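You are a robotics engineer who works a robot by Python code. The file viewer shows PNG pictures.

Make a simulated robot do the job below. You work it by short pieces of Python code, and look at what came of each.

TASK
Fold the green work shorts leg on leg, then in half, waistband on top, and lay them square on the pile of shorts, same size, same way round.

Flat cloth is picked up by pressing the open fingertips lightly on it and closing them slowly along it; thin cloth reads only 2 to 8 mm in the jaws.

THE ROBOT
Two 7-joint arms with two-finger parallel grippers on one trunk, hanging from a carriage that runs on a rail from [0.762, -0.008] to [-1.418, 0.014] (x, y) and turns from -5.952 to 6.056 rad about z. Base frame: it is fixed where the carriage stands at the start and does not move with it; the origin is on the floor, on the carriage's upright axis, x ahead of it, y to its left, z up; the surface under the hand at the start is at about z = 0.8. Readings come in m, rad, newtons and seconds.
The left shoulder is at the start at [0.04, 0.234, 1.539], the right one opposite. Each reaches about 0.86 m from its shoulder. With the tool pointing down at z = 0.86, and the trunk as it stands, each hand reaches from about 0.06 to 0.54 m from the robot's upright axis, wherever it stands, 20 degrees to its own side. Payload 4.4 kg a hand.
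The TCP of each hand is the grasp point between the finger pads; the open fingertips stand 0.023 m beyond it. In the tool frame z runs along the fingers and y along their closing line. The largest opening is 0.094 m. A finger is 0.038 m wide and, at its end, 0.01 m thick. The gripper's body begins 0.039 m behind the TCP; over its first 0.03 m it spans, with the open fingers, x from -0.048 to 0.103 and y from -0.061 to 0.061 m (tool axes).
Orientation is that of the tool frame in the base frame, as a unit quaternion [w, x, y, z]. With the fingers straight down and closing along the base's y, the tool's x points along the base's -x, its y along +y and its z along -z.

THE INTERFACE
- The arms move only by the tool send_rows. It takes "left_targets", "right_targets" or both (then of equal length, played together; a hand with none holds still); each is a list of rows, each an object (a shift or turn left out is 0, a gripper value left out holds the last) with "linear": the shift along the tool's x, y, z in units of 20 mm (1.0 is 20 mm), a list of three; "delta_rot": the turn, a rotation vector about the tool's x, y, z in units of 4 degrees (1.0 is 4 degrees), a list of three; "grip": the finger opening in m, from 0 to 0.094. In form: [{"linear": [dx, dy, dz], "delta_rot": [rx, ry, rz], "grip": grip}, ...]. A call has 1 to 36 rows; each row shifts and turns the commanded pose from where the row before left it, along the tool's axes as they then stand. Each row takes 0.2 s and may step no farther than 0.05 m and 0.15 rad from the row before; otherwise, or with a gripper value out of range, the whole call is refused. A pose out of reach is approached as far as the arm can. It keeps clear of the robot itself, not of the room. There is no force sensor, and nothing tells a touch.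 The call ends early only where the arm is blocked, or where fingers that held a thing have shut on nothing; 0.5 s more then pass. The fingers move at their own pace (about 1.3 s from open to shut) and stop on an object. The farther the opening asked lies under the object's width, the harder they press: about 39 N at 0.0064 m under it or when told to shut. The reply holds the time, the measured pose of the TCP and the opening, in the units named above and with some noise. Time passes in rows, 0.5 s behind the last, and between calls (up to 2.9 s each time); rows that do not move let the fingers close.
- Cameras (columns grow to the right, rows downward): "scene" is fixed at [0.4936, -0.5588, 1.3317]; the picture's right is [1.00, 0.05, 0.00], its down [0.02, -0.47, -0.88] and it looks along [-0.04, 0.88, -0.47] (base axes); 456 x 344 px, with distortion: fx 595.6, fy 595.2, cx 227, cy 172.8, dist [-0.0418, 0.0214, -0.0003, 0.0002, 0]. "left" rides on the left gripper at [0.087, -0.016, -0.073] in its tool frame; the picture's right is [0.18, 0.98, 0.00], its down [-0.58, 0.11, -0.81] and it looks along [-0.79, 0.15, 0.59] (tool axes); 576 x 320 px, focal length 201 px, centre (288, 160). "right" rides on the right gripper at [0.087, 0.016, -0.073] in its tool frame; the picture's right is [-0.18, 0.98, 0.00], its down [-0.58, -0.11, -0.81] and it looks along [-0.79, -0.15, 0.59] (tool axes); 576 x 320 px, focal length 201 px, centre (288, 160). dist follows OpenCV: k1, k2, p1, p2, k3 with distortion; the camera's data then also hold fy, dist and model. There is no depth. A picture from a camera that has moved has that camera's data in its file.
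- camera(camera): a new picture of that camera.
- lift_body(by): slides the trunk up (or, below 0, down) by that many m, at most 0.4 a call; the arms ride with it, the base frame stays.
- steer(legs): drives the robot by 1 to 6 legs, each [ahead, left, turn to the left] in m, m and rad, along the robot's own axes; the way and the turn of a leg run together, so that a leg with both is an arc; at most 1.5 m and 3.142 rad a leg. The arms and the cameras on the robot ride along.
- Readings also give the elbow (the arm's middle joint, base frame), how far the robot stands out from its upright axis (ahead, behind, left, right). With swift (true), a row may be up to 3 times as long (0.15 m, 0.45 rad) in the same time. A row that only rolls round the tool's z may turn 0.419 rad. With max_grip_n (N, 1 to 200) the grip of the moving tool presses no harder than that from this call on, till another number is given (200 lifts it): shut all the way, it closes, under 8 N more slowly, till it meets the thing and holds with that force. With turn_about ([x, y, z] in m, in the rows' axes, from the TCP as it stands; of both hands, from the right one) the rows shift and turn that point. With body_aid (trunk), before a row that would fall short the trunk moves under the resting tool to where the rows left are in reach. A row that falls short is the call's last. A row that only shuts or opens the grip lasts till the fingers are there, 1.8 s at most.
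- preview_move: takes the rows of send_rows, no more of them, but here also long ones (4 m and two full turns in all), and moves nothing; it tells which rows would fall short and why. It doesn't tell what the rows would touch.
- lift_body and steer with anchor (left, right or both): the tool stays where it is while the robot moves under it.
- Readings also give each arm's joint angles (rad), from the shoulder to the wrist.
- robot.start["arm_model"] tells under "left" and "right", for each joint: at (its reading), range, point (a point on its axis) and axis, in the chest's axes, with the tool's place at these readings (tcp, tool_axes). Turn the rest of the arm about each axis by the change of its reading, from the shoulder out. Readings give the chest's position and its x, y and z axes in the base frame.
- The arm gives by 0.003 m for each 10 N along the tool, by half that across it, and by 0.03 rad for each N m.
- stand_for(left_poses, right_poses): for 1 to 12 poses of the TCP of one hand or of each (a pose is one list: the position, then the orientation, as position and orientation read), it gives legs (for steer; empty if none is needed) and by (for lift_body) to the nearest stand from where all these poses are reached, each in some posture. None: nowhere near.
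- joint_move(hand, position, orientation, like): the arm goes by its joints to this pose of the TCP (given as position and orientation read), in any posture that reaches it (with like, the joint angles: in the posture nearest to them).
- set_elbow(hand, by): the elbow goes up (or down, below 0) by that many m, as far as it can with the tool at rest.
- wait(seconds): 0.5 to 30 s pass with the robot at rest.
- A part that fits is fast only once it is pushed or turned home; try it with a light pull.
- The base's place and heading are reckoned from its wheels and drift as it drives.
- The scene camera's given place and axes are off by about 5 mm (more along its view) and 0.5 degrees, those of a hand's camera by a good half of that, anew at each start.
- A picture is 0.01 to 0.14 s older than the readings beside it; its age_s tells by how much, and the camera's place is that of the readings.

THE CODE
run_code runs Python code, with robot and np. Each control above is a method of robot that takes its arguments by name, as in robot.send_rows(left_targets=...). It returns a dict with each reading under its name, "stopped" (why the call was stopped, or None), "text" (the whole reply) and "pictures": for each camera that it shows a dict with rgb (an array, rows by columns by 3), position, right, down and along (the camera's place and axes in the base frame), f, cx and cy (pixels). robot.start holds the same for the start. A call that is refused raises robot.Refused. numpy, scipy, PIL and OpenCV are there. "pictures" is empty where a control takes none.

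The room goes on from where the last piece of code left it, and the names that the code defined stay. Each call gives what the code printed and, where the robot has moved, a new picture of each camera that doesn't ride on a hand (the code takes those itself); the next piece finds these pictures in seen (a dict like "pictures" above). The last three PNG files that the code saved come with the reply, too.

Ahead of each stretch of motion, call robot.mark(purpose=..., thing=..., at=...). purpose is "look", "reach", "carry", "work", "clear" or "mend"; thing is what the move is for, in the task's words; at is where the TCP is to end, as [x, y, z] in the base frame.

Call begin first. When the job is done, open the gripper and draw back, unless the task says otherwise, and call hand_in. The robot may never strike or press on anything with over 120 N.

Request:
begin()

```text
The code runs in /workdir/runs/start0.
clock: 0.0
left_position: [0.5092, 0.2378, 1.0887]
left_orientation: [0.0, 0.0, 1.0, 0.0]
left_opening: 0.094
left_joint angles: [0.435, 0.417, -0.543, 1.524, 0.567, -1.702, 0.473]
left_elbow: [0.211, 0.372, 1.234]
right_position: [0.4862, -0.1786, 1.0795]
right_orientation: [0.0, -0.001, 1.0, 0.0]
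right_opening: 0.094
right_joint angles: [0.602, 0.52, -0.979, 1.576, 0.773, -1.55, 0.806]
right_elbow: [0.246, -0.398, 1.271]
trunk travel left (down, up): [-0.676, 0.094]
robot x, y, heading: [0.0009, 0.0032, 0.004]
stands out: [0.56, 0.09, 0.45, 0.48]
chest position: [-0.0, 0.0, 1.5393]
chest axes: [[1.0, 0.0, 0.0], [0.0, 1.0, 0.0], [0.0, 0.0, 1.0]]
at 0 s; pictures: scene
```

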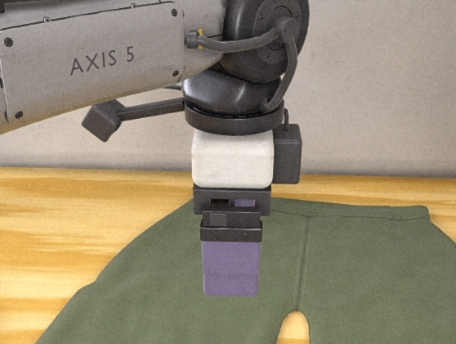

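```python
from PIL import Image
import json
print({k:(v if k not in('pictures',) else list(v.keys())) for k,v in robot.start.items()})
P={}
for c in ['scene','left','right']:
    r=robot.camera(camera=c)
    p=r['pictures'][c]
    P[c]=p
    print(c,{k:v for k,v in p.items() if k!='rgb'})
    im=Image.fromarray(p['rgb']); im.resize((im.width*2,im.height*2),Image.LANCZOS).save(f'{c}.png')
```

```text
{'stopped': None, 'text': 'clock: 0.0\nleft_position: [0.5092, 0.2378, 1.0887]\nleft_orientation: [0.0, 0.0, 1.0, 0.0]\nleft_opening: 0.094\nleft_joint angles: [0.435, 0.417, -0.543, 1.524, 0.567, -1.702, 0.473]\nleft_elbow: [0.211, 0.372, 1.234]\nright_position: [0.4862, -0.1786, 1.0795]\nright_orientation: [0.0, -0.001, 1.0, 0.0]\nright_opening: 0.094\nright_joint angles: [0.602, 0.52, -0.979, 1.576, 0.773, -1.55, 0.806]\nright_elbow: [0.246, -0.398, 1.271]\ntrunk travel left (down, up): [-0.676, 0.094]\nrobot x, y, heading: [0.0009, 0.0032, 0.004]\nstands out: [0.56, 0.09, 0.45, 0.48]\nchest position: [-0.0, 0.0, 1.5393]\nchest axes: [[1.0, 0.0, 0.0], [0.0, 1.0, 0.0], [0.0, 0.0, 1.0]]', 'clock': 0.0, 'left_position': [0.5092, 0.2378, 1.0887], 'left_orientation': [0.0, 0.0, 1.0, 0.0], 'left_opening': 0.094, 'left_joint angles': [0.435, 0.417, -0.543, 1.524, 0.567, -1.702, 0.473], 'left_elbow': [0.211, 0.372, 1.234], 'right_position': [0.4862, -0.1786, 1.0795], 'right_orientation': [0.0, -0.001, 1.0, 0.0], 'right_opening': 0.094, 'right_joint angles': [0.602, 0.52, -0.979, 1.576, 0.773, -1.55, 0.806], 'right_elbow': [0.246, -0.398, 1.271], 'trunk travel left (down, up)': [-0.676, 0.094], 'robot x, y, heading': [0.0009, 0.0032, 0.004], 'stands out': [0.56, 0.09, 0.45, 0.48], 'chest position': [-0.0, 0.0, 1.5393], 'chest axes': [[1.0, 0.0, 0.0], [0.0, 1.0, 0.0], [0.0, 0.0, 1.0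]], 'pictures': ['scene', 'right', 'left'], 'arm_model': {'left': {'at': [0.43459, 0.41801, -0.54262, 1.52332, 0.56741, -1.7017, 0.47368], 'range': [[-1.15192, 2.96706], [-0.40143, 2.56563], [-2.56563, 2.56563], [0.03491, 2.51327], [-2.86234, 2.86234], [-2.00713, 2.00713], [-3.00197, 3.00197]], 'point': [[0.04, 0.1614, 0.0], [0.04, 0.2344, 0.0], [0.0832, 0.28, -0.0931], [0.2112, 0.3716, -0.3051], [0.3138, 0.3379, -0.3176], [0.5091, 0.2378, -0.2886], [0.5091, 0.2378, -0.3436]], 'axis': [[0.0, -1.0, 0.0], [0.907, 0.0, 0.4211], [-0.3848, -0.4059, 0.8289], [-0.3219, -0.7827, -0.5327], [-0.8823, 0.4521, -0.1309], [-0.456, -0.89, 0.0001], [-0.0003, 0.0003, 1.0]], 'slides': [False, False, False, False, False, False, False], 'tcp': [0.5092, 0.2378, -0.4506], 'tool_axes': [[-1.0, -0.0001, -0.0003], [-0.0001, 1.0, -0.0003], [0.0003, -0.0003, -1.0]]}, 'right': {'at': [0.60196, 0.52046, -0.97896, 1.57533, 0.77318, -1.5502, 0.80582], 'range': [[-1.15192, 2.96706], [-0.40143, 2.56563], [-2.56563, 2.56563], [0.03491, 2.51327], [-2.86234, 2.86234], [-2.00713, 2.00713], [-3.00197, 3.00197]], 'point': [[0.04, -0.1614, 0.0], [0.04, -0.2343, 0.0], [0.0952, -0.2902, -0.0803], [0.2457, -0.3981, -0.2685], [0.3331, -0.3383, -0.2931], [0.4861, -0.1784, -0.2978], [0.4861, -0.1785, -0.3528]], 'axis': [[0.0, -1.0, 0.0], [-0.8243, 0.0, -0.5662], [0.4912, -0.4973, -0.7151], [0.5269, -0.484, 0.6986], [0.6913, 0.7222, -0.021], [0.7224, -0.6915, 0.0005], [0.0001, -0.0007, -1.0]], 'slides': [False, False, False, False, False, False, False], 'tcp': [0.4862, -0.1785, -0.4598], 'tool_axes': [[-1.0, -0.0014, -0.0001], [-0.0014, 1.0, -0.0007], [0.0001, -0.0007, -1.0]]}}}
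scene {'position': array([ 0.4936, -0.5588,  1.3317]), 'right': array([0.999 , 0.0454, 0.    ]), 'down': array([ 0.0212, -0.4661, -0.8845]), 'along': array([-0.0402,  0.8836, -0.4666]), 'f': 595.6, 'cx': 227.0, 'cy': 172.8, 'fy': 595.2, 'dist': array([-0.0418,  0.0214, -0.0003,  0.0002,  0.    ]), 'model': 'radial', 'age_s': 0.065}
left {'position': array([0.421 , 0.219 , 1.1627]), 'right': array([-1.846e-01,  9.828e-01, -9.000e-04]), 'down': array([0.5816, 0.11  , 0.8061]), 'along': array([ 0.7923,  0.1483, -0.5919]), 'f': 200.6, 'cx': 288.0, 'cy': 160.0, 'age_s': 0.047}
right {'position': array([ 0.4005, -0.1622,  1.1535]), 'right': array([ 0.1824,  0.9832, -0.0015]), 'down': array([ 0.5822, -0.1068,  0.806 ]), 'along': array([ 0.7923, -0.1479, -0.5919]), 'f': 200.6, 'cx': 288.0, 'cy': 160.0, 'age_s': 0.036}
at 0 s; pictures: scene.png, left.png, right.png
```

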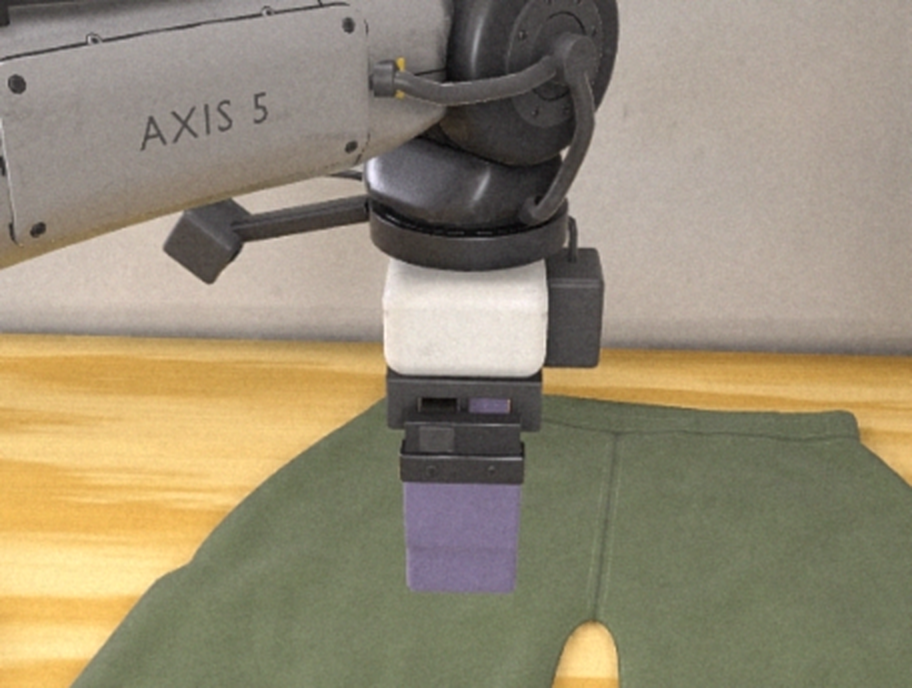

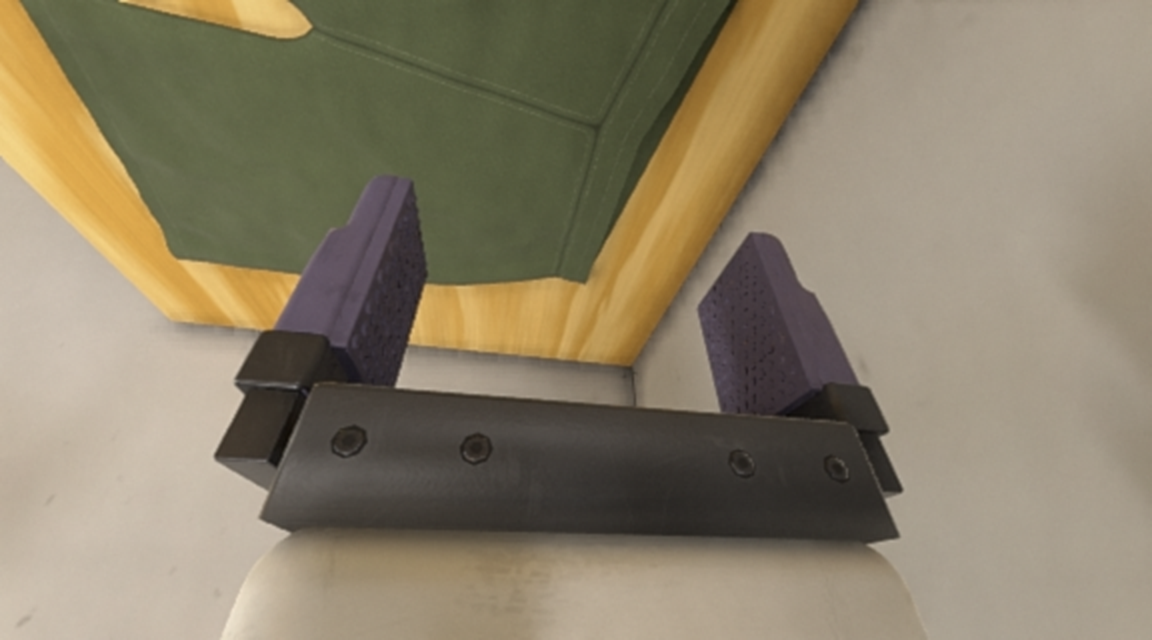

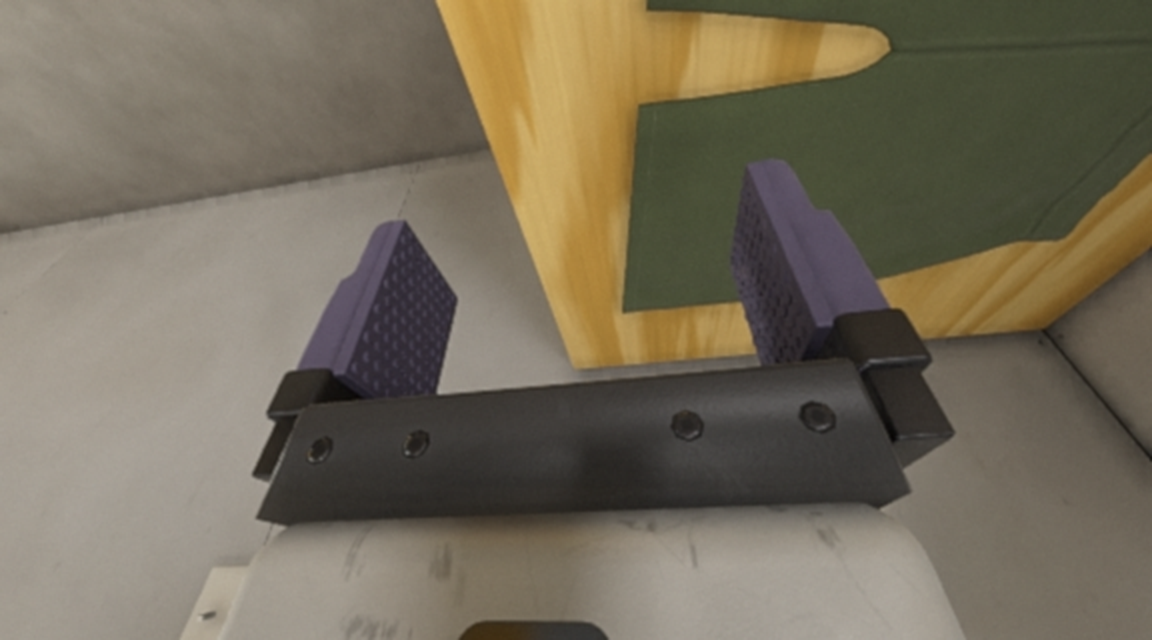

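```python
import cv2
from scipy.spatial.transform import Rotation as Rot
def proj(p,X):
    X=np.asarray(X,float); d=X-p['position']
    z=d@p['along']; x=(d@p['right'])/z; y=(d@p['down'])/z
    if 'dist' in p:
        k1,k2,p1,p2,k3=p['dist']; r2=x*x+y*y; s=1+k1*r2+k2*r2**2+k3*r2**3
        x,y=x*s+2*p1*x*y+p2*(r2+2*x*x), y*s+p1*(r2+2*y*y)+2*p2*x*y
    u=p['f']*x+p['cx']; v=p.get('fy',p['f'])*y+p['cy']
    return np.where(z>0.01,u,-1e4),np.where(z>0.01,v,-1e4)
def ray(p,u,v):
    x=(u-p['cx'])/p['f']; y=(v-p['cy'])/p.get('fy',p['f'])
    if 'dist' in p:
        q=cv2.undistortPoints(np.array([[[x,y]]],float),np.eye(3),np.array(p['dist']))[0,0]; x,y=q
    d=p['along']+x*p['right']+y*p['down']; return d/np.linalg.norm(d)
def hit(p,u,v,z=0.8):
    d=ray(p,u,v); return p['position']+d*(z-p['position'][2])/d[2]
def tri(obs):
    A=np.zeros((3,3));b=np.zeros(3)
    for p,u,v in obs:
        d=ray(p,u,v);M=np.eye(3)-np.outer(d,d);A+=M;b+=M@p['position']
    X=np.linalg.solve(A,b)
    return X,[np.round(np.array(proj(p,X))-(u,v),1) for p,u,v in obs]
def ortho(p,z=0.8,xr=(-0.1,1.1),yr=(-0.35,0.45),s=1000,grid=True):
    xs=np.arange(xr[0],xr[1],1/s); ys=np.arange(yr[1],yr[0],-1/s)
    X,Y=np.meshgrid(xs,ys); u,v=proj(p,np.stack([X,Y,np.full_like(X,z)],-1))
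    im=cv2.remap(p['rgb'],u.astype('f4'),v.astype('f4'),cv2.INTER_CUBIC)
    if grid:
        ov=im.copy()
        for x in np.arange(np.ceil(xr[0]*10-1e-6)/10,xr[1],0.1):
            c=int(round((x-xr[0])*s)); cv2.line(ov,(c,0),(c,im.shape[0]),(255,255,255),1); cv2.putText(im,f'{x:.1f}',(c+2,12),0,0.45,(255,0,0),1);cv2.putText(ov,f'{x:.1f}',(c+2,12),0,0.45,(255,0,0),1)
        for y in np.arange(np.ceil(yr[0]*10-1e-6)/10,yr[1],0.1):
            c=int(round((yr[1]-y)*s)); cv2.line(ov,(0,c),(im.shape[1],c),(255,255,255),1); cv2.putText(im,f'{y:.1f}',(2,c-2),0,0.45,(255,0,0),1);cv2.putText(ov,f'{y:.1f}',(2,c-2),0,0.45,(255,0,0),1)
        im=cv2.addWeighted(im,0.65,ov,0.35,0)
    return im
def save(a,n): Image.fromarray(a).save(n)
for c in P: save(ortho(P[c]),f'o_{c}.png')
print('crotch',tri([(P['scene'],595/2,622/2),(P['left'],312/2,27/2),(P['right'],890/2,46/2)]))
print('table corner',tri([(P['left'],172/2,320/2),(P['right'],575/2,368/2)]))
print('table corner',tri([(P['left'],632/2,366/2),(P['right'],1044/2,329/2)]))
print('hem corner',tri([(P['left'],176/2,259/2),(P['right'],623/2,312/2)]))
```

```text
crotch (array([0.56195446, 0.04645384, 0.81123396]), [array([ 2.9, -0.6]), array([-1.2, -3.8]), array([0.4, 0.3])])
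table corner (array([ 0.99385805, -0.27445025,  0.81440842]), [array([ 0.2, -0.6]), array([0. , 0.6])])
table corner (array([1.00290701, 0.42726886, 0.81336321]), [array([ 0. , -0.1]), array([0. , 0.1])])
hem corner (array([ 0.83613633, -0.17885312,  0.82610164]), [array([ 0.2, -1. ]), array([0.1, 0.9])])
at 0 s; pictures: o_scene.png, o_left.png, o_right.png
```

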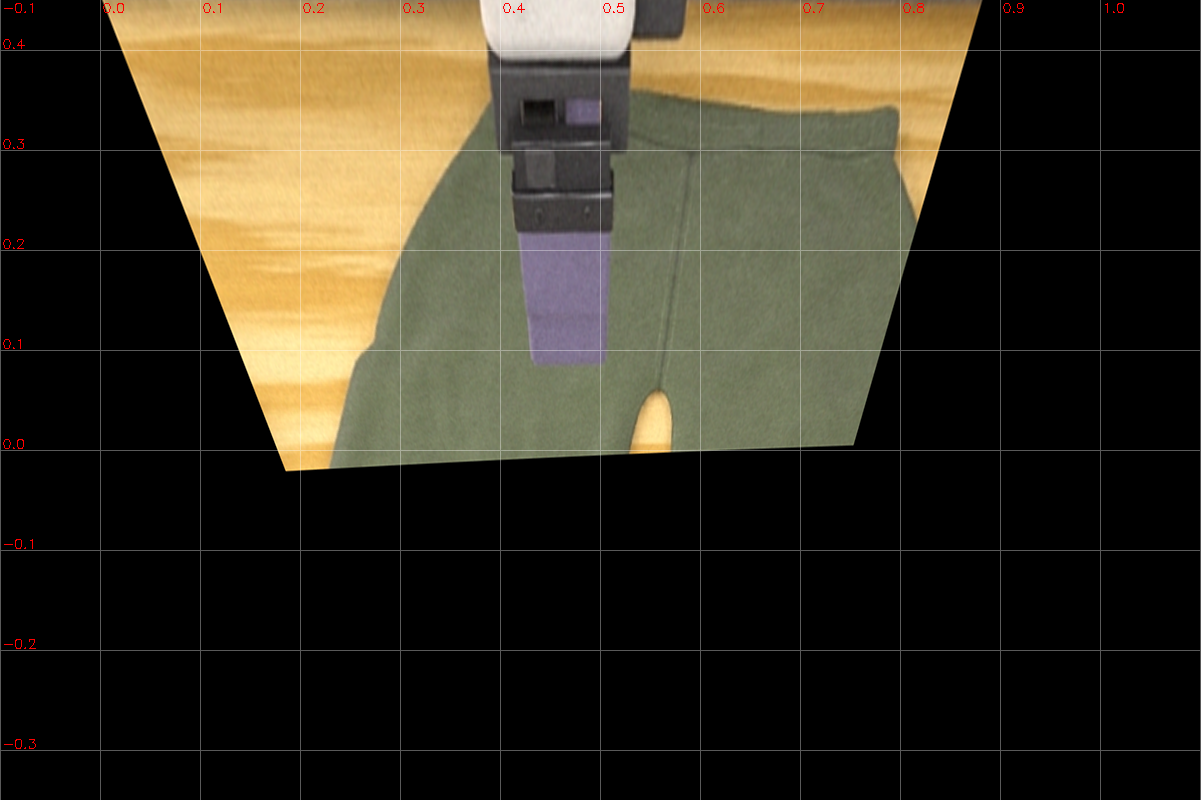

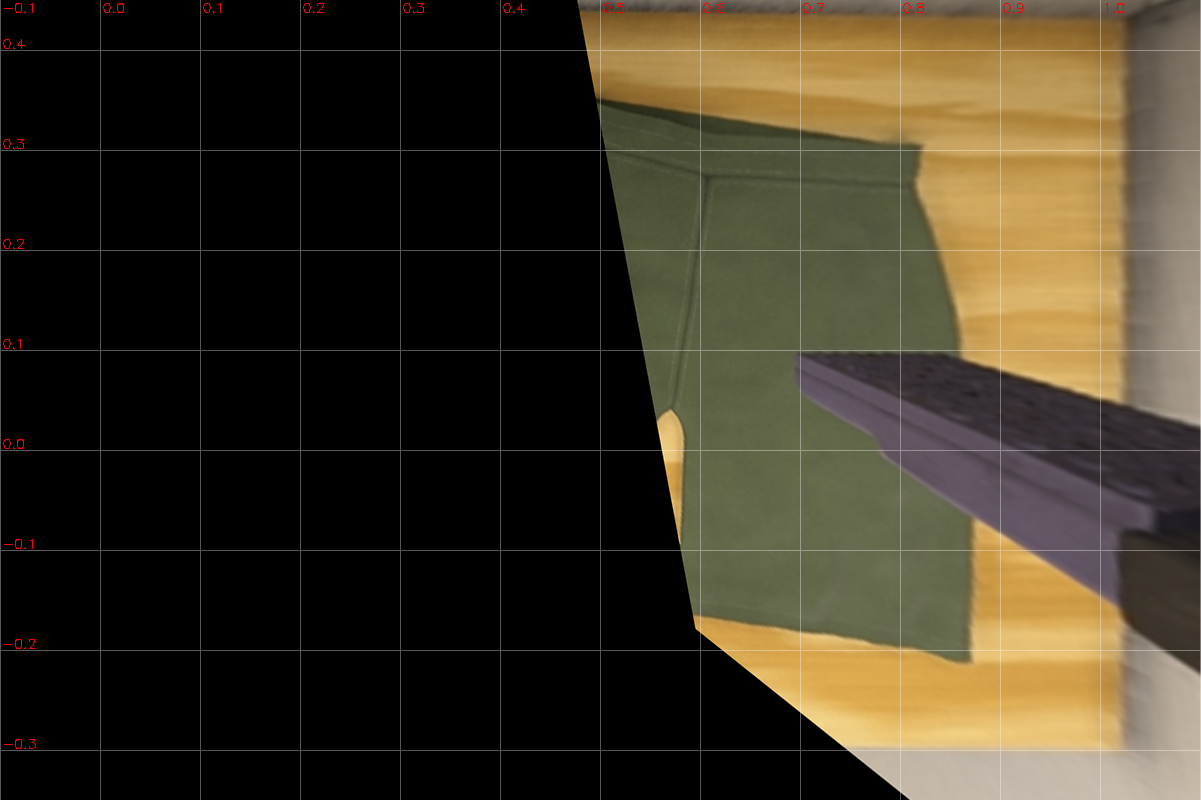

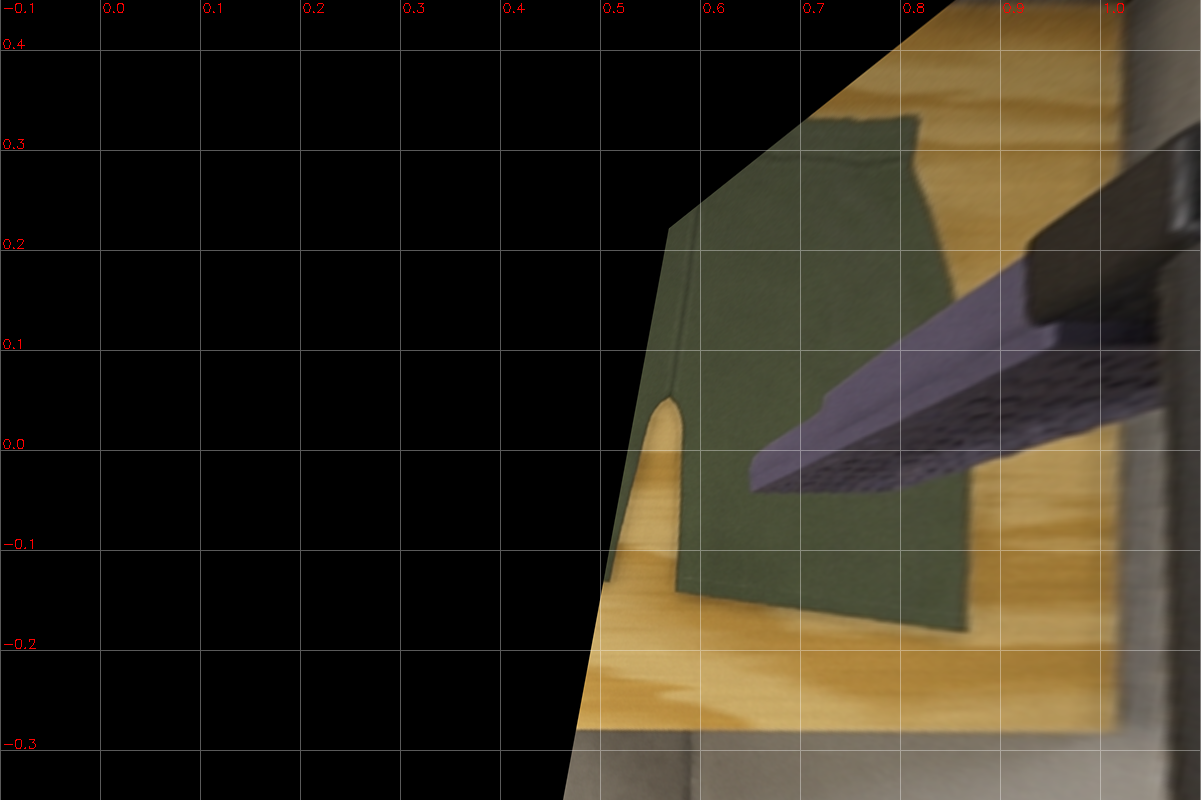

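```python
def crop(p,box,s,n,gain=1.0):
    a=np.clip(p['rgb'].astype(float)*gain,0,255).astype('u1')
    im=Image.fromarray(a).crop(box); im=im.resize((im.width*s,im.height*s),Image.BICUBIC); im.save(n)
crop(P['left'],(270,130,370,220),9,'a.png')
crop(P['right'],(476,120,576,240),8,'b.png')
print(hit(P['right'],0,116,0),hit(P['right'],245,75,0))
for uv in [(576,230),(560,209)]: print(ray(P['right'],*uv))
print(ray(P['left'],317.5,200))
for uv in [(0,167),(100,169),(300,174),(455,178)]: print(hit(P['scene'],*uv,0.813))
```

```text
[ 1.00653483 -2.47367741  0.        ] [ 1.02664155 -0.54962591  0.        ]
[ 0.70476677  0.68743204 -0.17533105]
[ 0.69423075  0.68091423 -0.23323697]
[ 0.85523049  0.30551332 -0.41861966]
[0.01403408 0.42740918 0.813     ]
[0.20803106 0.42792548 0.813     ]
[0.5847993  0.42483348 0.813     ]
[0.87029092 0.42189741 0.813     ]
at 0 s; pictures: a.png, b.png
```

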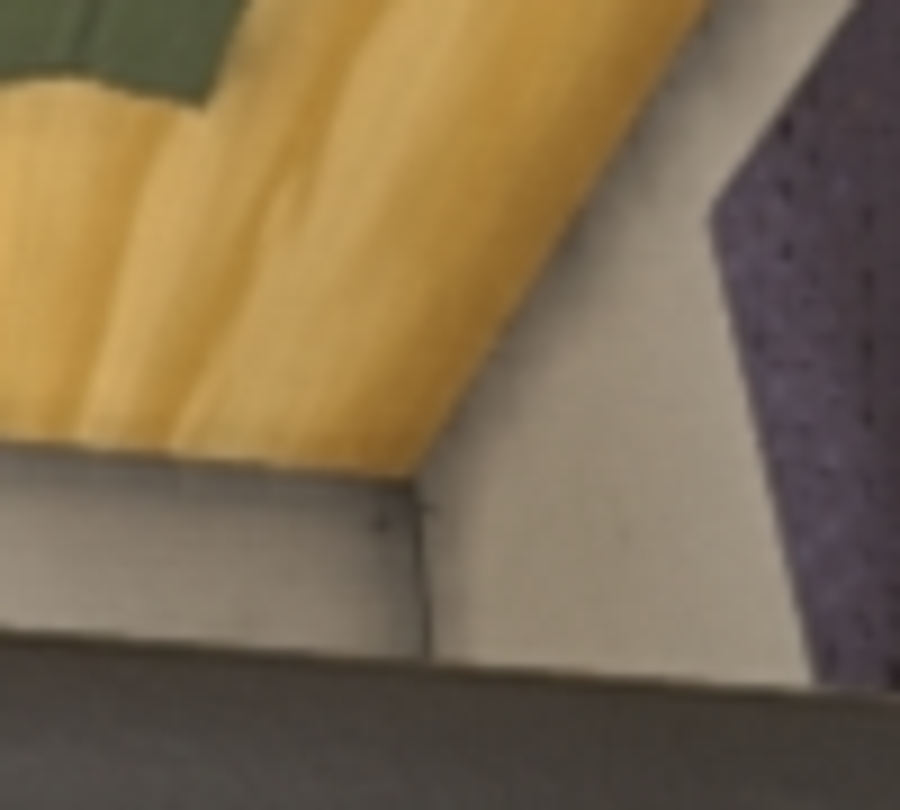

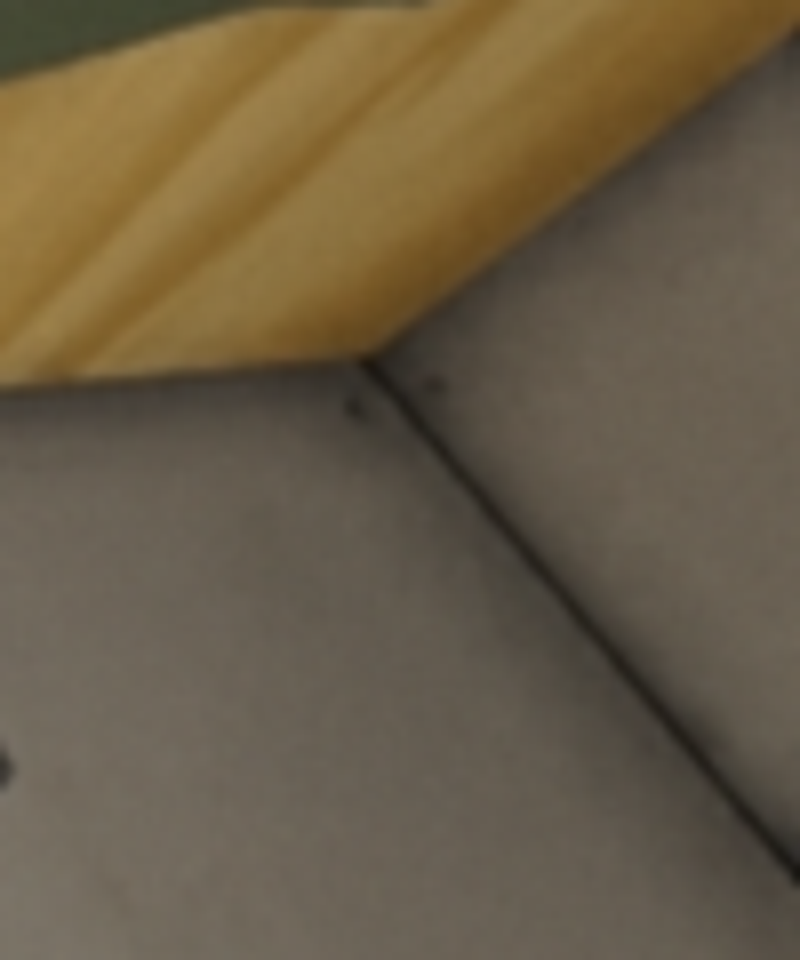

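```python
from scipy.spatial.transform import Slerp
R0=np.array([[-1,0,0],[0,1,0],[0,0,-1.]])
def Rz(a): return Rot.from_euler('z',a,degrees=True).as_matrix()
def Rax(ax,a): ax=np.array(ax,float); return Rot.from_rotvec(ax/np.linalg.norm(ax)*np.radians(a)).as_matrix()
def q2R(q): return Rot.from_quat([q[1],q[2],q[3],q[0]]).as_matrix()
def R2q(R): q=Rot.from_matrix(R).as_quat(); return [float(q[3]),float(q[0]),float(q[1]),float(q[2])]
S=dict(robot.start)
def pose(h): return np.array(S[h+'_position']),q2R(S[h+'_orientation'])
def upd(r):
    global S
    for k,v in r.items():
        if k not in('pictures',): S[k]=v
    return r
def show(r=None):
    r=r or S
    print('stopped',r.get('stopped'),'t',r.get('clock'))
    for h in('left','right'):
        print(h,r[h+'_position'],r[h+'_orientation'],'open',r[h+'_opening'],'elbow',r[h+'_elbow'],'q',r[h+'_joint angles'])
    print('base',r['robot x, y, heading'],'out',r['stands out'],'chest',r['chest position'])
def torows(p,R,seq):
    rows=[]
    for (p2,R2,g) in seq:
        row={'linear':[float(v) for v in R.T@(np.array(p2)-p)/0.02],'delta_rot':[float(v) for v in Rot.from_matrix(R.T@R2).as_rotvec()/np.radians(4)]}
        if g is not None: row['grip']=float(g)
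        rows.append(row); p,R=np.array(p2,float),R2
    return rows
def seg(p,R,p2,R2,n,g=None,ease=True):
    out=[]; rv=Rot.from_matrix(R.T@R2).as_rotvec()
    for i in range(1,n+1):
        t=i/n
        if ease: t=0.5*t+0.5*(t*t*(3-2*t))
        out.append((np.array(p)+(np.array(p2)-np.array(p))*t,R@Rot.from_rotvec(rv*t).as_matrix(),g))
    return out
p,R=pose('right')
seq=seg(p,R,[0.42,-0.17,1.13],Rz(150)@R0,23)
r=robot.preview_move(right_targets=torows(p,R,seq)); print(r)
```

```text
{'stopped': None, 'text': 'every row is in reach', 'every row is in reach': '', 'pictures': {}}
at 0 s; pictures: scene
```

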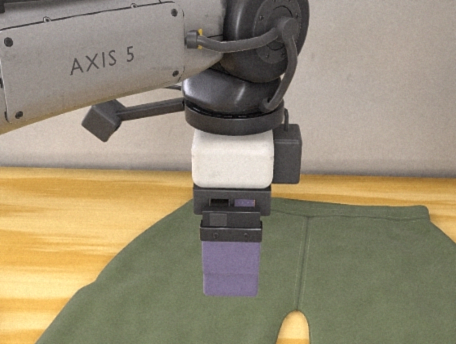

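```python
def Rori(yaw,tilt=0,side=0): return Rz(yaw)@Rax([0,1,0],-tilt)@Rax([1,0,0],side)@R0
def snap(c):
    p=robot.camera(camera=c)['pictures'][c]; return p
def big(p,n,s=2,flip=False):
    a=p['rgb'][::-1,::-1] if flip else p['rgb']
    im=Image.fromarray(np.ascontiguousarray(a)); im.resize((im.width*s,im.height*s),Image.LANCZOS).save(n)
p,R=pose('right')
tgt=np.array([0.33,-0.16,1.08])
n=22; seq=[]
for i in range(1,n+1):
    t=i/n; t=0.8*t+0.2*t*t*(3-2*t)
    seq.append((p+(tgt-p)*t,Rori(160*t,25*t),None))
rows=torows(p,R,seq); print(max(np.linalg.norm(r['delta_rot']) for r in rows)*np.radians(4))
r=robot.preview_move(right_targets=rows); print(r['text'])
if 'every row' in r['text']:
    robot.mark(purpose='look',thing='pile of shorts',at=tgt.tolist())
    r=upd(robot.send_rows(right_targets=rows)); show(r)
    A1=snap('right'); big(A1,'a.png',flip=True)
    As=snap('scene')
```

```text
0.14121157856869704
every row is in reach
stopped None t 4.8
left [0.5092, 0.2377, 1.0887] [0.0, 0.0, 1.0, 0.0] open 0.094 elbow [0.211, 0.372, 1.234] q [0.435, 0.419, -0.543, 1.524, 0.567, -1.702, 0.473]
right [0.3296, -0.1604, 1.0797] [-0.038, 0.961, -0.168, -0.215] open 0.094 elbow [0.253, -0.461, 1.328] q [0.778, 0.73, -1.478, 1.84, 1.326, -1.36, -1.726]
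base [0.0009, 0.0032, 0.004] out [0.56, 0.09, 0.45, 0.53] chest [-0.0, -0.0001, 1.5391]
at 5 s; pictures: scene, a.png
```

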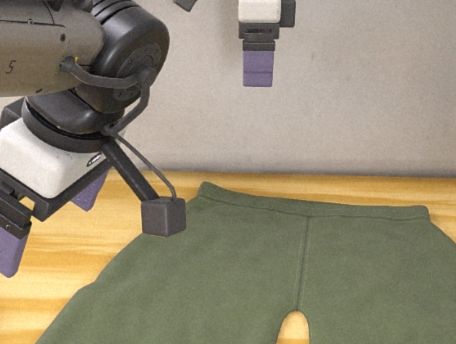

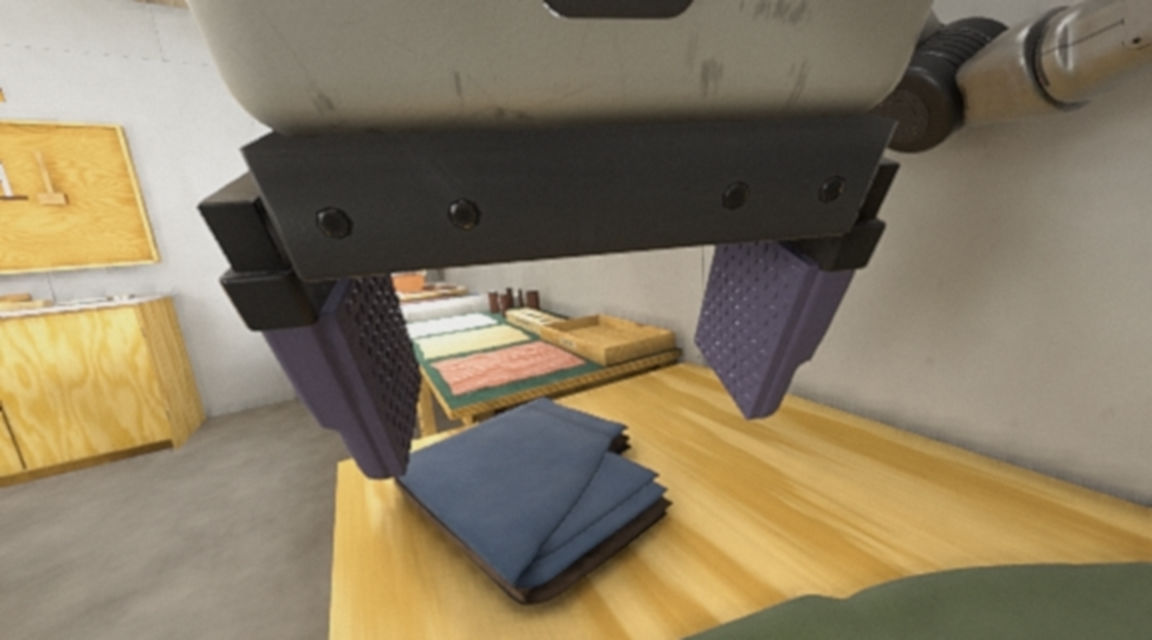

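```python
save(ortho(A1,z=0.845,xr=(-0.5,0.4),yr=(-0.35,0.45),s=1200),'o1.png')
a=np.clip(A1['rgb'][::-1,::-1].astype(float)*1.5,0,255).astype('u1')
im=Image.fromarray(a).crop((185,185,345,310)); im.resize((160*8,125*8),Image.BICUBIC).save('a.png')
save(ortho(As,z=0.817,xr=(0.1,0.95),yr=(-0.1,0.45),s=1200),'o2.png')
```

```text
at 5 s; pictures: o1.png, a.png, o2.png
```

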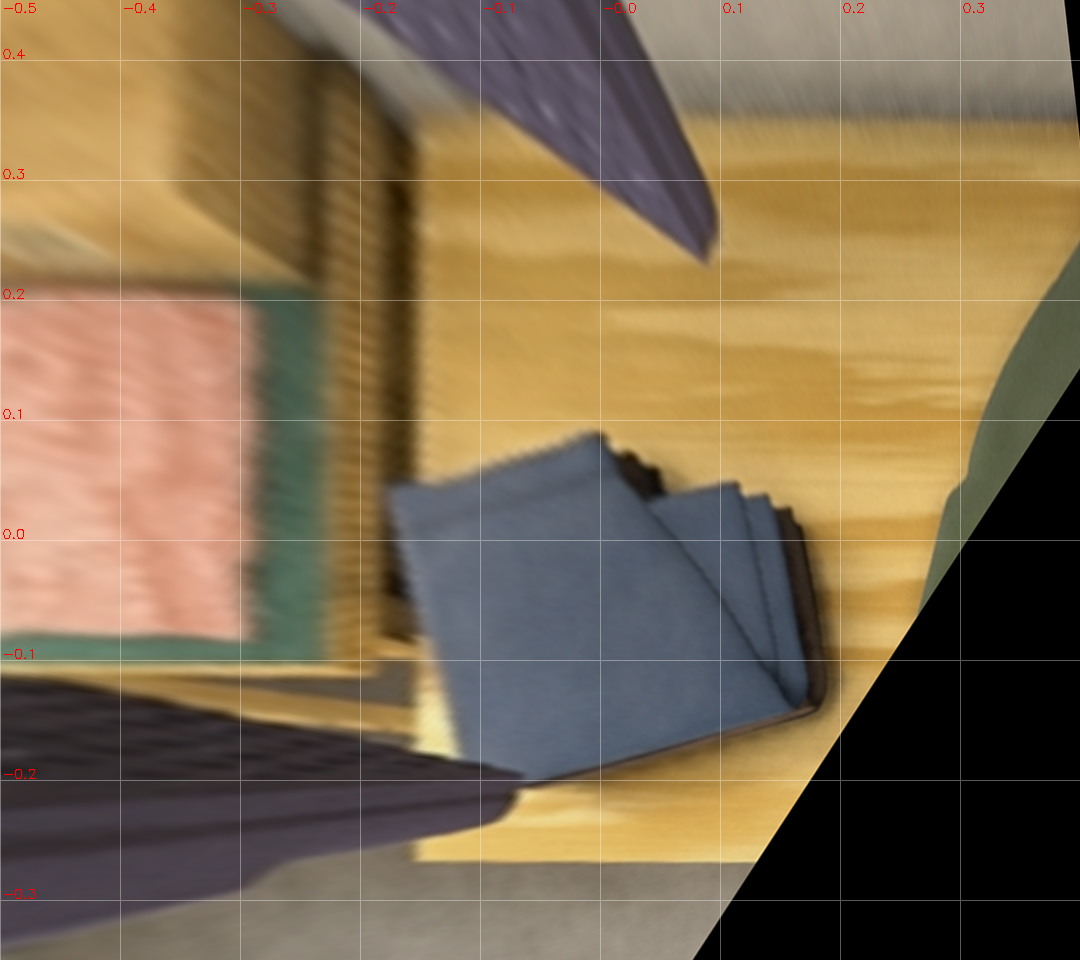

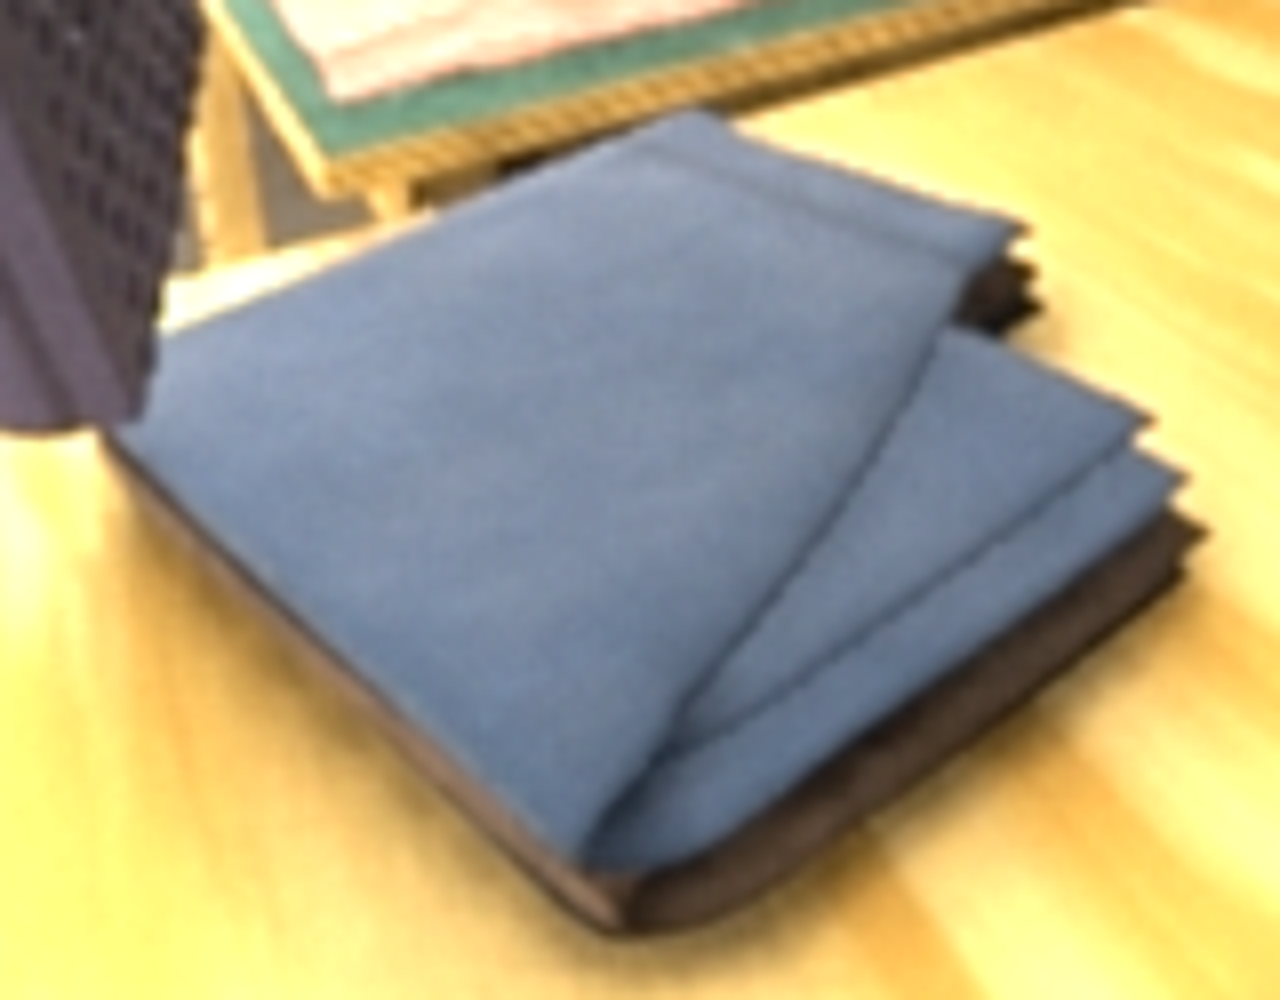

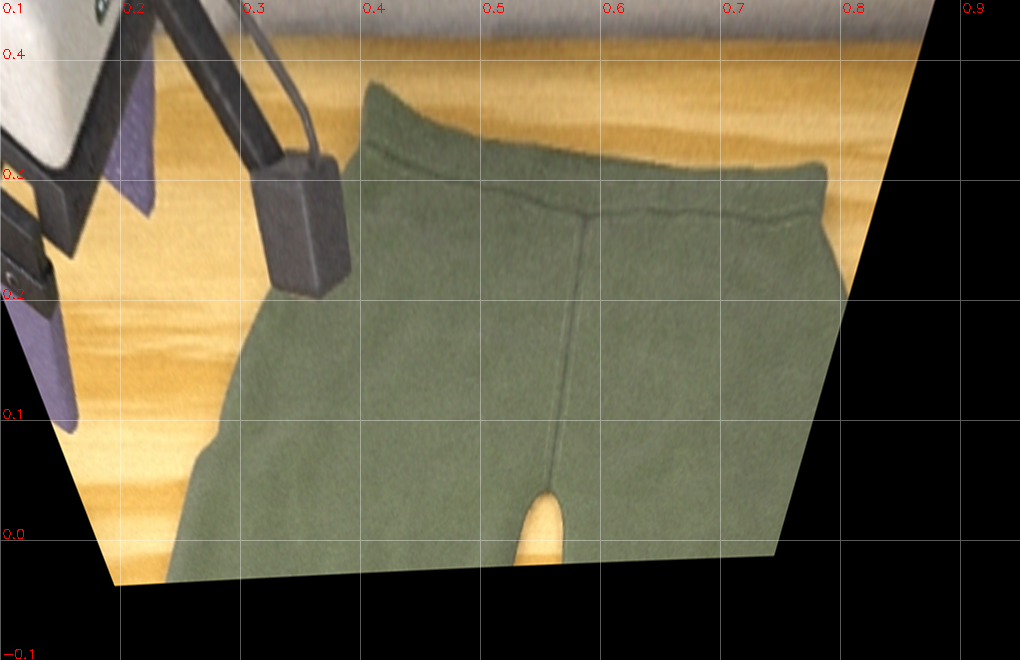

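```python
AM=robot.start['arm_model']
def fk(h,q,full=False):
    m=AM[h]; R=np.eye(3); t=np.zeros(3); pts=[];axs=[]
    for i in range(7):
        a=np.array(m['axis'][i]); a=a/np.linalg.norm(a); p=np.array(m['point'][i])
        pts.append(R@p+t); axs.append(R@a)
        Ri=cv2.Rodrigues(a*(q[i]-m['at'][i]))[0]
        t=R@(p-Ri@p)+t; R=R@Ri
    tcp=R@np.array(m['tcp'])+t; Rt=R@Rot.from_matrix(np.array(m['tool_axes']).T).as_matrix()
    return (tcp,Rt,np.array(pts),np.array(axs)) if full else (tcp,Rt)
def jac(h,q):
    tcp,Rt,pts,axs=fk(h,q,True)
    return np.vstack([np.cross(axs,tcp-pts).T,axs.T]),tcp,Rt,pts
def ik(h,q,p,R,it=8,W=None):
    q=np.array(q,float); W=np.ones(7) if W is None else W
    for _ in range(it):
        J,t,Rt,_p=jac(h,q); e=np.r_[p-t,cv2.Rodrigues(R@Rt.T)[0].ravel()]
        if np.linalg.norm(e)<1e-5: break
        Jw=J*W; q+=W*(Jw.T@np.linalg.solve(Jw@Jw.T+1e-6*np.eye(6),e))
    return q
ch=np.array([0,0,1.5393])
q=np.array(robot.start['right_joint angles'])
print(fk('right',S['right_joint angles'])[0]+ch)
for (p2,R2,g) in seq: q=ik('right',q,p2-ch,R2)
print(q.round(3),fk('right',q,True)[2][3]+ch, S['right_joint angles'])
# self-motion family at the present pose
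def family(h,q,n=40,st=0.08):
    p,R=fk(h,q); out=[]
    for sgn in(-1,1):
        qq=np.array(q,float); prev=None
        for i in range(n):
            J=jac(h,qq)[0]; nv=np.linalg.svd(J)[2][-1]
            if prev is None: nv=nv*np.sign(nv[2])*sgn
            elif nv@prev<0: nv=-nv
            prev=nv; qq=ik(h,qq+st*nv,p,R); out.append((sgn*(i+1),qq.copy()))
    out.append((0,np.array(q,float))); return sorted(out,key=lambda x:x[0])
for h,q in (('left',S['left_joint angles']),('right',robot.start['right_joint angles']),('right',S['right_joint angles'])):
    rg=np.array(AM[h]['range']); print(h)
    for i,qq in family(h,q,24,0.08)[::4]:
        J=jac(h,qq)[0]
        print(i,qq.round(2),(fk(h,qq,True)[2][3]+ch).round(3),'mid',round(float((((qq-rg.mean(1))/(rg[:,1]-rg[:,0]))**2).sum()),3),'man',round(float(np.sqrt(np.linalg.det(J@J.T))),4))
```

```text
[ 0.32930426 -0.16061309  1.07981318]
[ 0.789  0.729 -1.492  1.84   1.327 -1.353 -1.719] [ 0.25479119 -0.46049588  1.32969582] [0.778, 0.73, -1.478, 1.84, 1.326, -1.36, -1.726]
left
-24 [ 1.2   0.69 -1.86  1.52  1.27 -1.05  0.96] [0.325 0.449 1.42 ] mid 0.308 man 0.0786
-20 [ 1.06  0.71 -1.63  1.52  1.17 -1.17  0.91] [0.305 0.454 1.388] mid 0.279 man 0.0842
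-16 [ 0.91  0.7  -1.4   1.52  1.07 -1.29  0.85] [0.285 0.452 1.355] mid 0.26 man 0.0877
-12 [ 0.77  0.67 -1.17  1.52  0.97 -1.4   0.78] [0.265 0.443 1.323] mid 0.25 man 0.0894
-8 [ 0.64  0.61 -0.95  1.52  0.85 -1.51  0.7 ] [0.246 0.427 1.291] mid 0.251 man 0.0902
-4 [ 0.52  0.52 -0.74  1.52  0.72 -1.61  0.59] [0.227 0.404 1.261] mid 0.262 man 0.0909
0 [ 0.44  0.42 -0.54  1.52  0.57 -1.7   0.47] [0.211 0.372 1.234] mid 0.28 man 0.0924
4 [ 0.37  0.3  -0.36  1.52  0.4  -1.77  0.34] [0.199 0.334 1.214] mid 0.305 man 0.0945
8 [ 0.33  0.17 -0.19  1.52  0.23 -1.82  0.19] [0.191 0.291 1.2  ] mid 0.334 man 0.0965
12 [ 0.32  0.04 -0.03  1.52  0.04 -1.84  0.03] [0.187 0.247 1.194] mid 0.365 man 0.0976
16 [ 0.33 -0.1   0.13  1.52 -0.14 -1.83 -0.13] [0.189 0.202 1.196] mid 0.399 man 0.0972
20 [ 0.35 -0.23  0.29  1.52 -0.32 -1.8  -0.28] [0.195 0.158 1.206] mid 0.433 man 0.0957
24 [ 0.41 -0.35  0.47  1.52 -0.49 -1.74 -0.43] [0.206 0.118 1.223] mid 0.468 man 0.0937
right
-24 [ 1.44  0.47 -2.3   1.58  1.4  -0.79  1.22] [ 0.379 -0.382  1.474] mid 0.415 man 0.0639
-20 [ 1.31  0.55 -2.08  1.58  1.3  -0.94  1.18] [ 0.36  -0.405  1.44 ] mid 0.367 man 0.073
-16 [ 1.18  0.6  -1.86  1.58  1.2  -1.08  1.12] [ 0.338 -0.42   1.405] mid 0.329 man 0.0806
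-12 [ 1.03  0.62 -1.64  1.58  1.1  -1.21  1.06] [ 0.316 -0.426  1.37 ] mid 0.301 man 0.0862
-8 [ 0.88  0.61 -1.41  1.58  1.   -1.33  0.99] [ 0.293 -0.424  1.336] mid 0.283 man 0.0897
-4 [ 0.73  0.58 -1.19  1.58  0.89 -1.44  0.9 ] [ 0.269 -0.415  1.303] mid 0.275 man 0.0915
0 [ 0.6   0.52 -0.98  1.58  0.77 -1.55  0.81] [ 0.246 -0.398  1.271] mid 0.278 man 0.0922
4 [ 0.49  0.44 -0.78  1.58  0.64 -1.65  0.69] [ 0.223 -0.373  1.242] mid 0.29 man 0.0929
8 [ 0.4   0.33 -0.59  1.58  0.49 -1.73  0.56] [ 0.203 -0.339  1.217] mid 0.309 man 0.0941
12 [ 0.33  0.21 -0.41  1.58  0.32 -1.79  0.41] [ 0.186 -0.3    1.199] mid 0.335 man 0.0955
16 [ 0.28  0.08 -0.25  1.58  0.15 -1.83  0.26] [ 0.173 -0.256  1.188] mid 0.365 man 0.0965
20 [ 0.26 -0.06 -0.09  1.58 -0.03 -1.84  0.09] [ 0.165 -0.21   1.186] mid 0.397 man 0.0963
24 [ 0.26 -0.2   0.06  1.58 -0.21 -1.82 -0.07] [ 0.163 -0.164  1.191] mid 0.432 man 0.0947
right
-24 [ 1.57  0.34 -2.66  1.84  2.01 -0.48 -1.83] [ 0.398 -0.344  1.511] mid 0.64 man 0.0499
-20 [ 1.5   0.45 -2.51  1.84  1.83 -0.62 -1.73] [ 0.383 -0.38   1.488] mid 0.567 man 0.0516
-16 [ 1.39  0.55 -2.33  1.84  1.69 -0.78 -1.69] [ 0.361 -0.412  1.458] mid 0.507 man 0.058
-12 [ 1.26  0.64 -2.13  1.84  1.58 -0.93 -1.67] [ 0.335 -0.437  1.426] mid 0.462 man 0.0657
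-8 [ 1.1   0.7  -1.92  1.84  1.49 -1.08 -1.68] [ 0.308 -0.453  1.392] mid 0.429 man 0.0729
-4 [ 0.94  0.73 -1.7   1.84  1.41 -1.22 -1.7 ] [ 0.281 -0.46   1.36 ] mid 0.409 man 0.0785
0 [ 0.78  0.73 -1.48  1.84  1.33 -1.36 -1.73] [ 0.253 -0.461  1.328] mid 0.401 man 0.0818
4 [ 0.62  0.7  -1.26  1.84  1.24 -1.5  -1.77] [ 0.224 -0.454  1.296] mid 0.406 man 0.0828
8 [ 0.46  0.65 -1.05  1.84  1.15 -1.63 -1.82] [ 0.194 -0.44   1.265] mid 0.424 man 0.0821
12 [ 0.33  0.57 -0.84  1.84  1.04 -1.77 -1.89] [ 0.165 -0.417  1.236] mid 0.456 man 0.0808
16 [ 0.21  0.47 -0.66  1.84  0.91 -1.91 -1.99] [ 0.137 -0.386  1.209] mid 0.5 man 0.0802
20 [ 0.13  0.34 -0.49  1.84  0.76 -2.03 -2.11] [ 0.113 -0.347  1.188] mid 0.555 man 0.0808
24 [ 0.07  0.21 -0.35  1.84  0.58 -2.13 -2.25] [ 0.094 -0.304  1.174] mid 0.616 man 0.0827
at 5 s; pictures: none, as the robot has not moved
```

```python
def tochest(base,p,R):
    bx,by,bh,bz=base; Rb=Rz(np.degrees(bh))
    return Rb.T@(np.array(p)-[bx,by,bz]),Rb.T@R
def simpath(h,q,path):
    # path: list of (base,p,R)
    qs=[];el=[];err=[]
    for base,p,R in path:
        pc,Rc=tochest(base,p,R); q=ik(h,q,pc,Rc,it=10)
        t,Rt,pts,_=fk(h,q,True); qs.append(q.copy()); err.append(np.linalg.norm(t-pc))
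        el.append(Rz(np.degrees(base[2]))@pts[3]+[base[0],base[1],base[3]])
    return np.array(qs),np.array(el),np.array(err)
def report(h,qs,el,err):
    rg=np.array(AM[h]['range']); mg=np.minimum(qs-rg[:,0],rg[:,1]-qs).min(0)
    print('  ',h,'margin',mg.round(2),'elbow x',el[:,0].min().round(2),el[:,0].max().round(2),'y',el[:,1].min().round(2),el[:,1].max().round(2),'z',el[:,2].min().round(2),'err',err.max().round(4))
ang=np.radians(7.0); U=np.array([np.cos(ang),-np.sin(ang),0]); V=np.array([np.sin(ang),np.cos(ang),0]); Z=np.array([0,0,1.])
C0=np.array([0.562,0.045,0])
def arc(g,n=24,tilt=22,hr=0.92):
    u=(g-C0)@U; c=g-u*U; out=[]
    for t in np.linspace(0,1,n+1)[1:]:
        out.append((c+u*np.cos(np.pi*t)*U-u*hr*np.sin(np.pi*t)*Z,Rax(V,tilt*t)@Rori(83)))
    return out
G={'left':np.array([0.405,0.315,0.836]),'right':np.array([0.245,-0.055,0.836])}
famL=dict(family('left',S['left_joint angles']))
for b,tz in [(0.36,1.46),(0.40,1.50),(0.44,1.539),(0.47,1.539)]:
    print(b,tz)
    for h,q0 in (('left',famL[12]),('right',np.array(S['right_joint angles']))):
        p,R=pose(h); b0=(0,0,0,1.539); b1=(b,0,0,tz); pre=G[h]+[0,0,0.08]
        path=[(b0,a,c) for a,c,_ in seg(p,R,pre,Rori(83),15)]
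        path+=[(tuple(np.array(b0)+(np.array(b1)-b0)*t),pre,Rori(83)) for t in np.linspace(0,1,15)]
        path+=[(b1,G[h],Rori(83))]+[(b1,a,c) for a,c in arc(G[h])]
        qs,el,err=simpath(h,q0,path); report(h,qs,el,err)
```

```text
0.36 1.46
   left margin [ 0.39  0.02  1.98  0.2   2.46 -0.05  1.78] elbow x 0.12 0.55 y 0.11 0.24 z 1.09 err 0.0
   right margin [ 0.93  0.39  0.8  -0.05  1.57 -0.16  1.34] elbow x 0.15 0.66 y -0.46 -0.21 z 1.11 err 0.0
0.4 1.5
   left margin [0.34 0.02 1.97 0.27 2.47 0.1  1.78] elbow x 0.12 0.56 y 0.11 0.24 z 1.13 err 0.0
   right margin [ 0.87  0.39  0.8   0.01  1.57 -0.    1.34] elbow x 0.15 0.68 y -0.46 -0.21 z 1.15 err 0.0
0.44 1.539
   left margin [0.31 0.01 1.97 0.36 2.47 0.18 1.78] elbow x 0.12 0.58 y 0.11 0.24 z 1.17 err 0.0
   right margin [0.81 0.37 0.81 0.09 1.57 0.14 1.34] elbow x 0.15 0.7 y -0.46 -0.19 z 1.19 err 0.0027
0.47 1.539
   left margin [0.26 0.   1.97 0.34 2.47 0.18 1.81] elbow x 0.12 0.58 y 0.1 0.24 z 1.17 err 0.0
   right margin [0.77 0.51 0.79 0.08 1.57 0.14 1.34] elbow x 0.15 0.7 y -0.46 -0.25 z 1.19 err 0.0
at 5 s; pictures: none, as the robot has not moved
```

```python
sh=np.array([0.45,0,-0.02])
rows={}
for h in('left','right'):
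    p,R=pose(h)
    sq=seg(p,R,G[h]+[0,0,0.1]-[0.1,0,0],Rori(83),6,ease=False)+[(G[h]+[0,0,0.1]-sh,Rori(83),None),(G[h]-sh,Rori(83),None)]+[(a-sh,c,None) for a,c in arc(G[h])]
    rows[h]=torows(p,R,sq)
print(robot.preview_move(left_targets=rows['left'],right_targets=rows['right'])['text'])
```

```text
every row is in reach
at 5 s; pictures: scene
```

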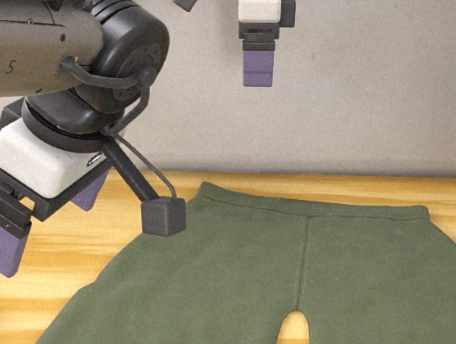

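```python
robot.mark(purpose='reach',thing='green work shorts',at=[0.405,0.315,0.836])
r=upd(robot.set_elbow(hand='left',by=-0.034)); show(r)
def go(L=None,Rr=None,**kw):
    a={}
    if L is not None: a['left_targets']=torows(*pose('left'),L)
    if Rr is not None: a['right_targets']=torows(*pose('right'),Rr)
    r=upd(robot.send_rows(**a,**kw)); show(r); return r
def basenow():
    b=S['robot x, y, heading']; c=S['chest position']; ax=S['chest axes'][0]
    return (c[0],c[1],np.arctan2(ax[1],ax[0]),c[2])
L=seg(*pose('left'),[0.45,0.275,1.03],Rori(45),7)
Rr=seg(*pose('right'),[0.255,-0.065,1.02],Rori(160,25),7)
qs,el,err=simpath('left',S['left_joint angles'],[(basenow(),a,c) for a,c,_ in L]); report('left',qs,el,err)
if el[:,1].max()<0.35:
    go(L,Rr)
    A2=snap('right'); B2=snap('left'); big(A2,'a.png',flip=True); big(B2,'b.png',flip=True)
```

```text
stopped None t 5.8
left [0.5091, 0.2373, 1.0885] [0.0, 0.0, 1.0, -0.002] open 0.094 elbow [0.193, 0.305, 1.204] q [0.344, 0.211, -0.246, 1.522, 0.288, -1.806, 0.237]
right [0.33, -0.1605, 1.0799] [-0.038, 0.961, -0.17, -0.215] open 0.094 elbow [0.253, -0.46, 1.328] q [0.778, 0.728, -1.478, 1.838, 1.326, -1.36, -1.724]
base [0.0009, 0.0032, 0.004] out [0.56, 0.09, 0.37, 0.53] chest [-0.0, -0.0002, 1.5398]
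   left margin [1.29 0.51 2.34 0.94 2.59 0.21 2.21] elbow x 0.12 0.19 y 0.27 0.3 z 1.18 err 0.0
stopped None t 7.7
left [0.4502, 0.2765, 1.0308] [0.0, -0.382, 0.924, 0.001] open 0.094 elbow [0.124, 0.275, 1.176] q [0.141, 0.108, -0.005, 1.576, 0.108, -1.719, 0.789]
right [0.2553, -0.0641, 1.0198] [-0.039, 0.962, -0.169, -0.211] open 0.094 elbow [0.244, -0.391, 1.266] q [0.641, 0.511, -1.567, 1.791, 1.107, -1.286, -1.517]
base [0.0009, 0.0032, 0.004] out [0.51, 0.09, 0.33, 0.45] chest [0.0001, 0.0001, 1.5397]
at 8 s; pictures: scene, a.png, b.png
```

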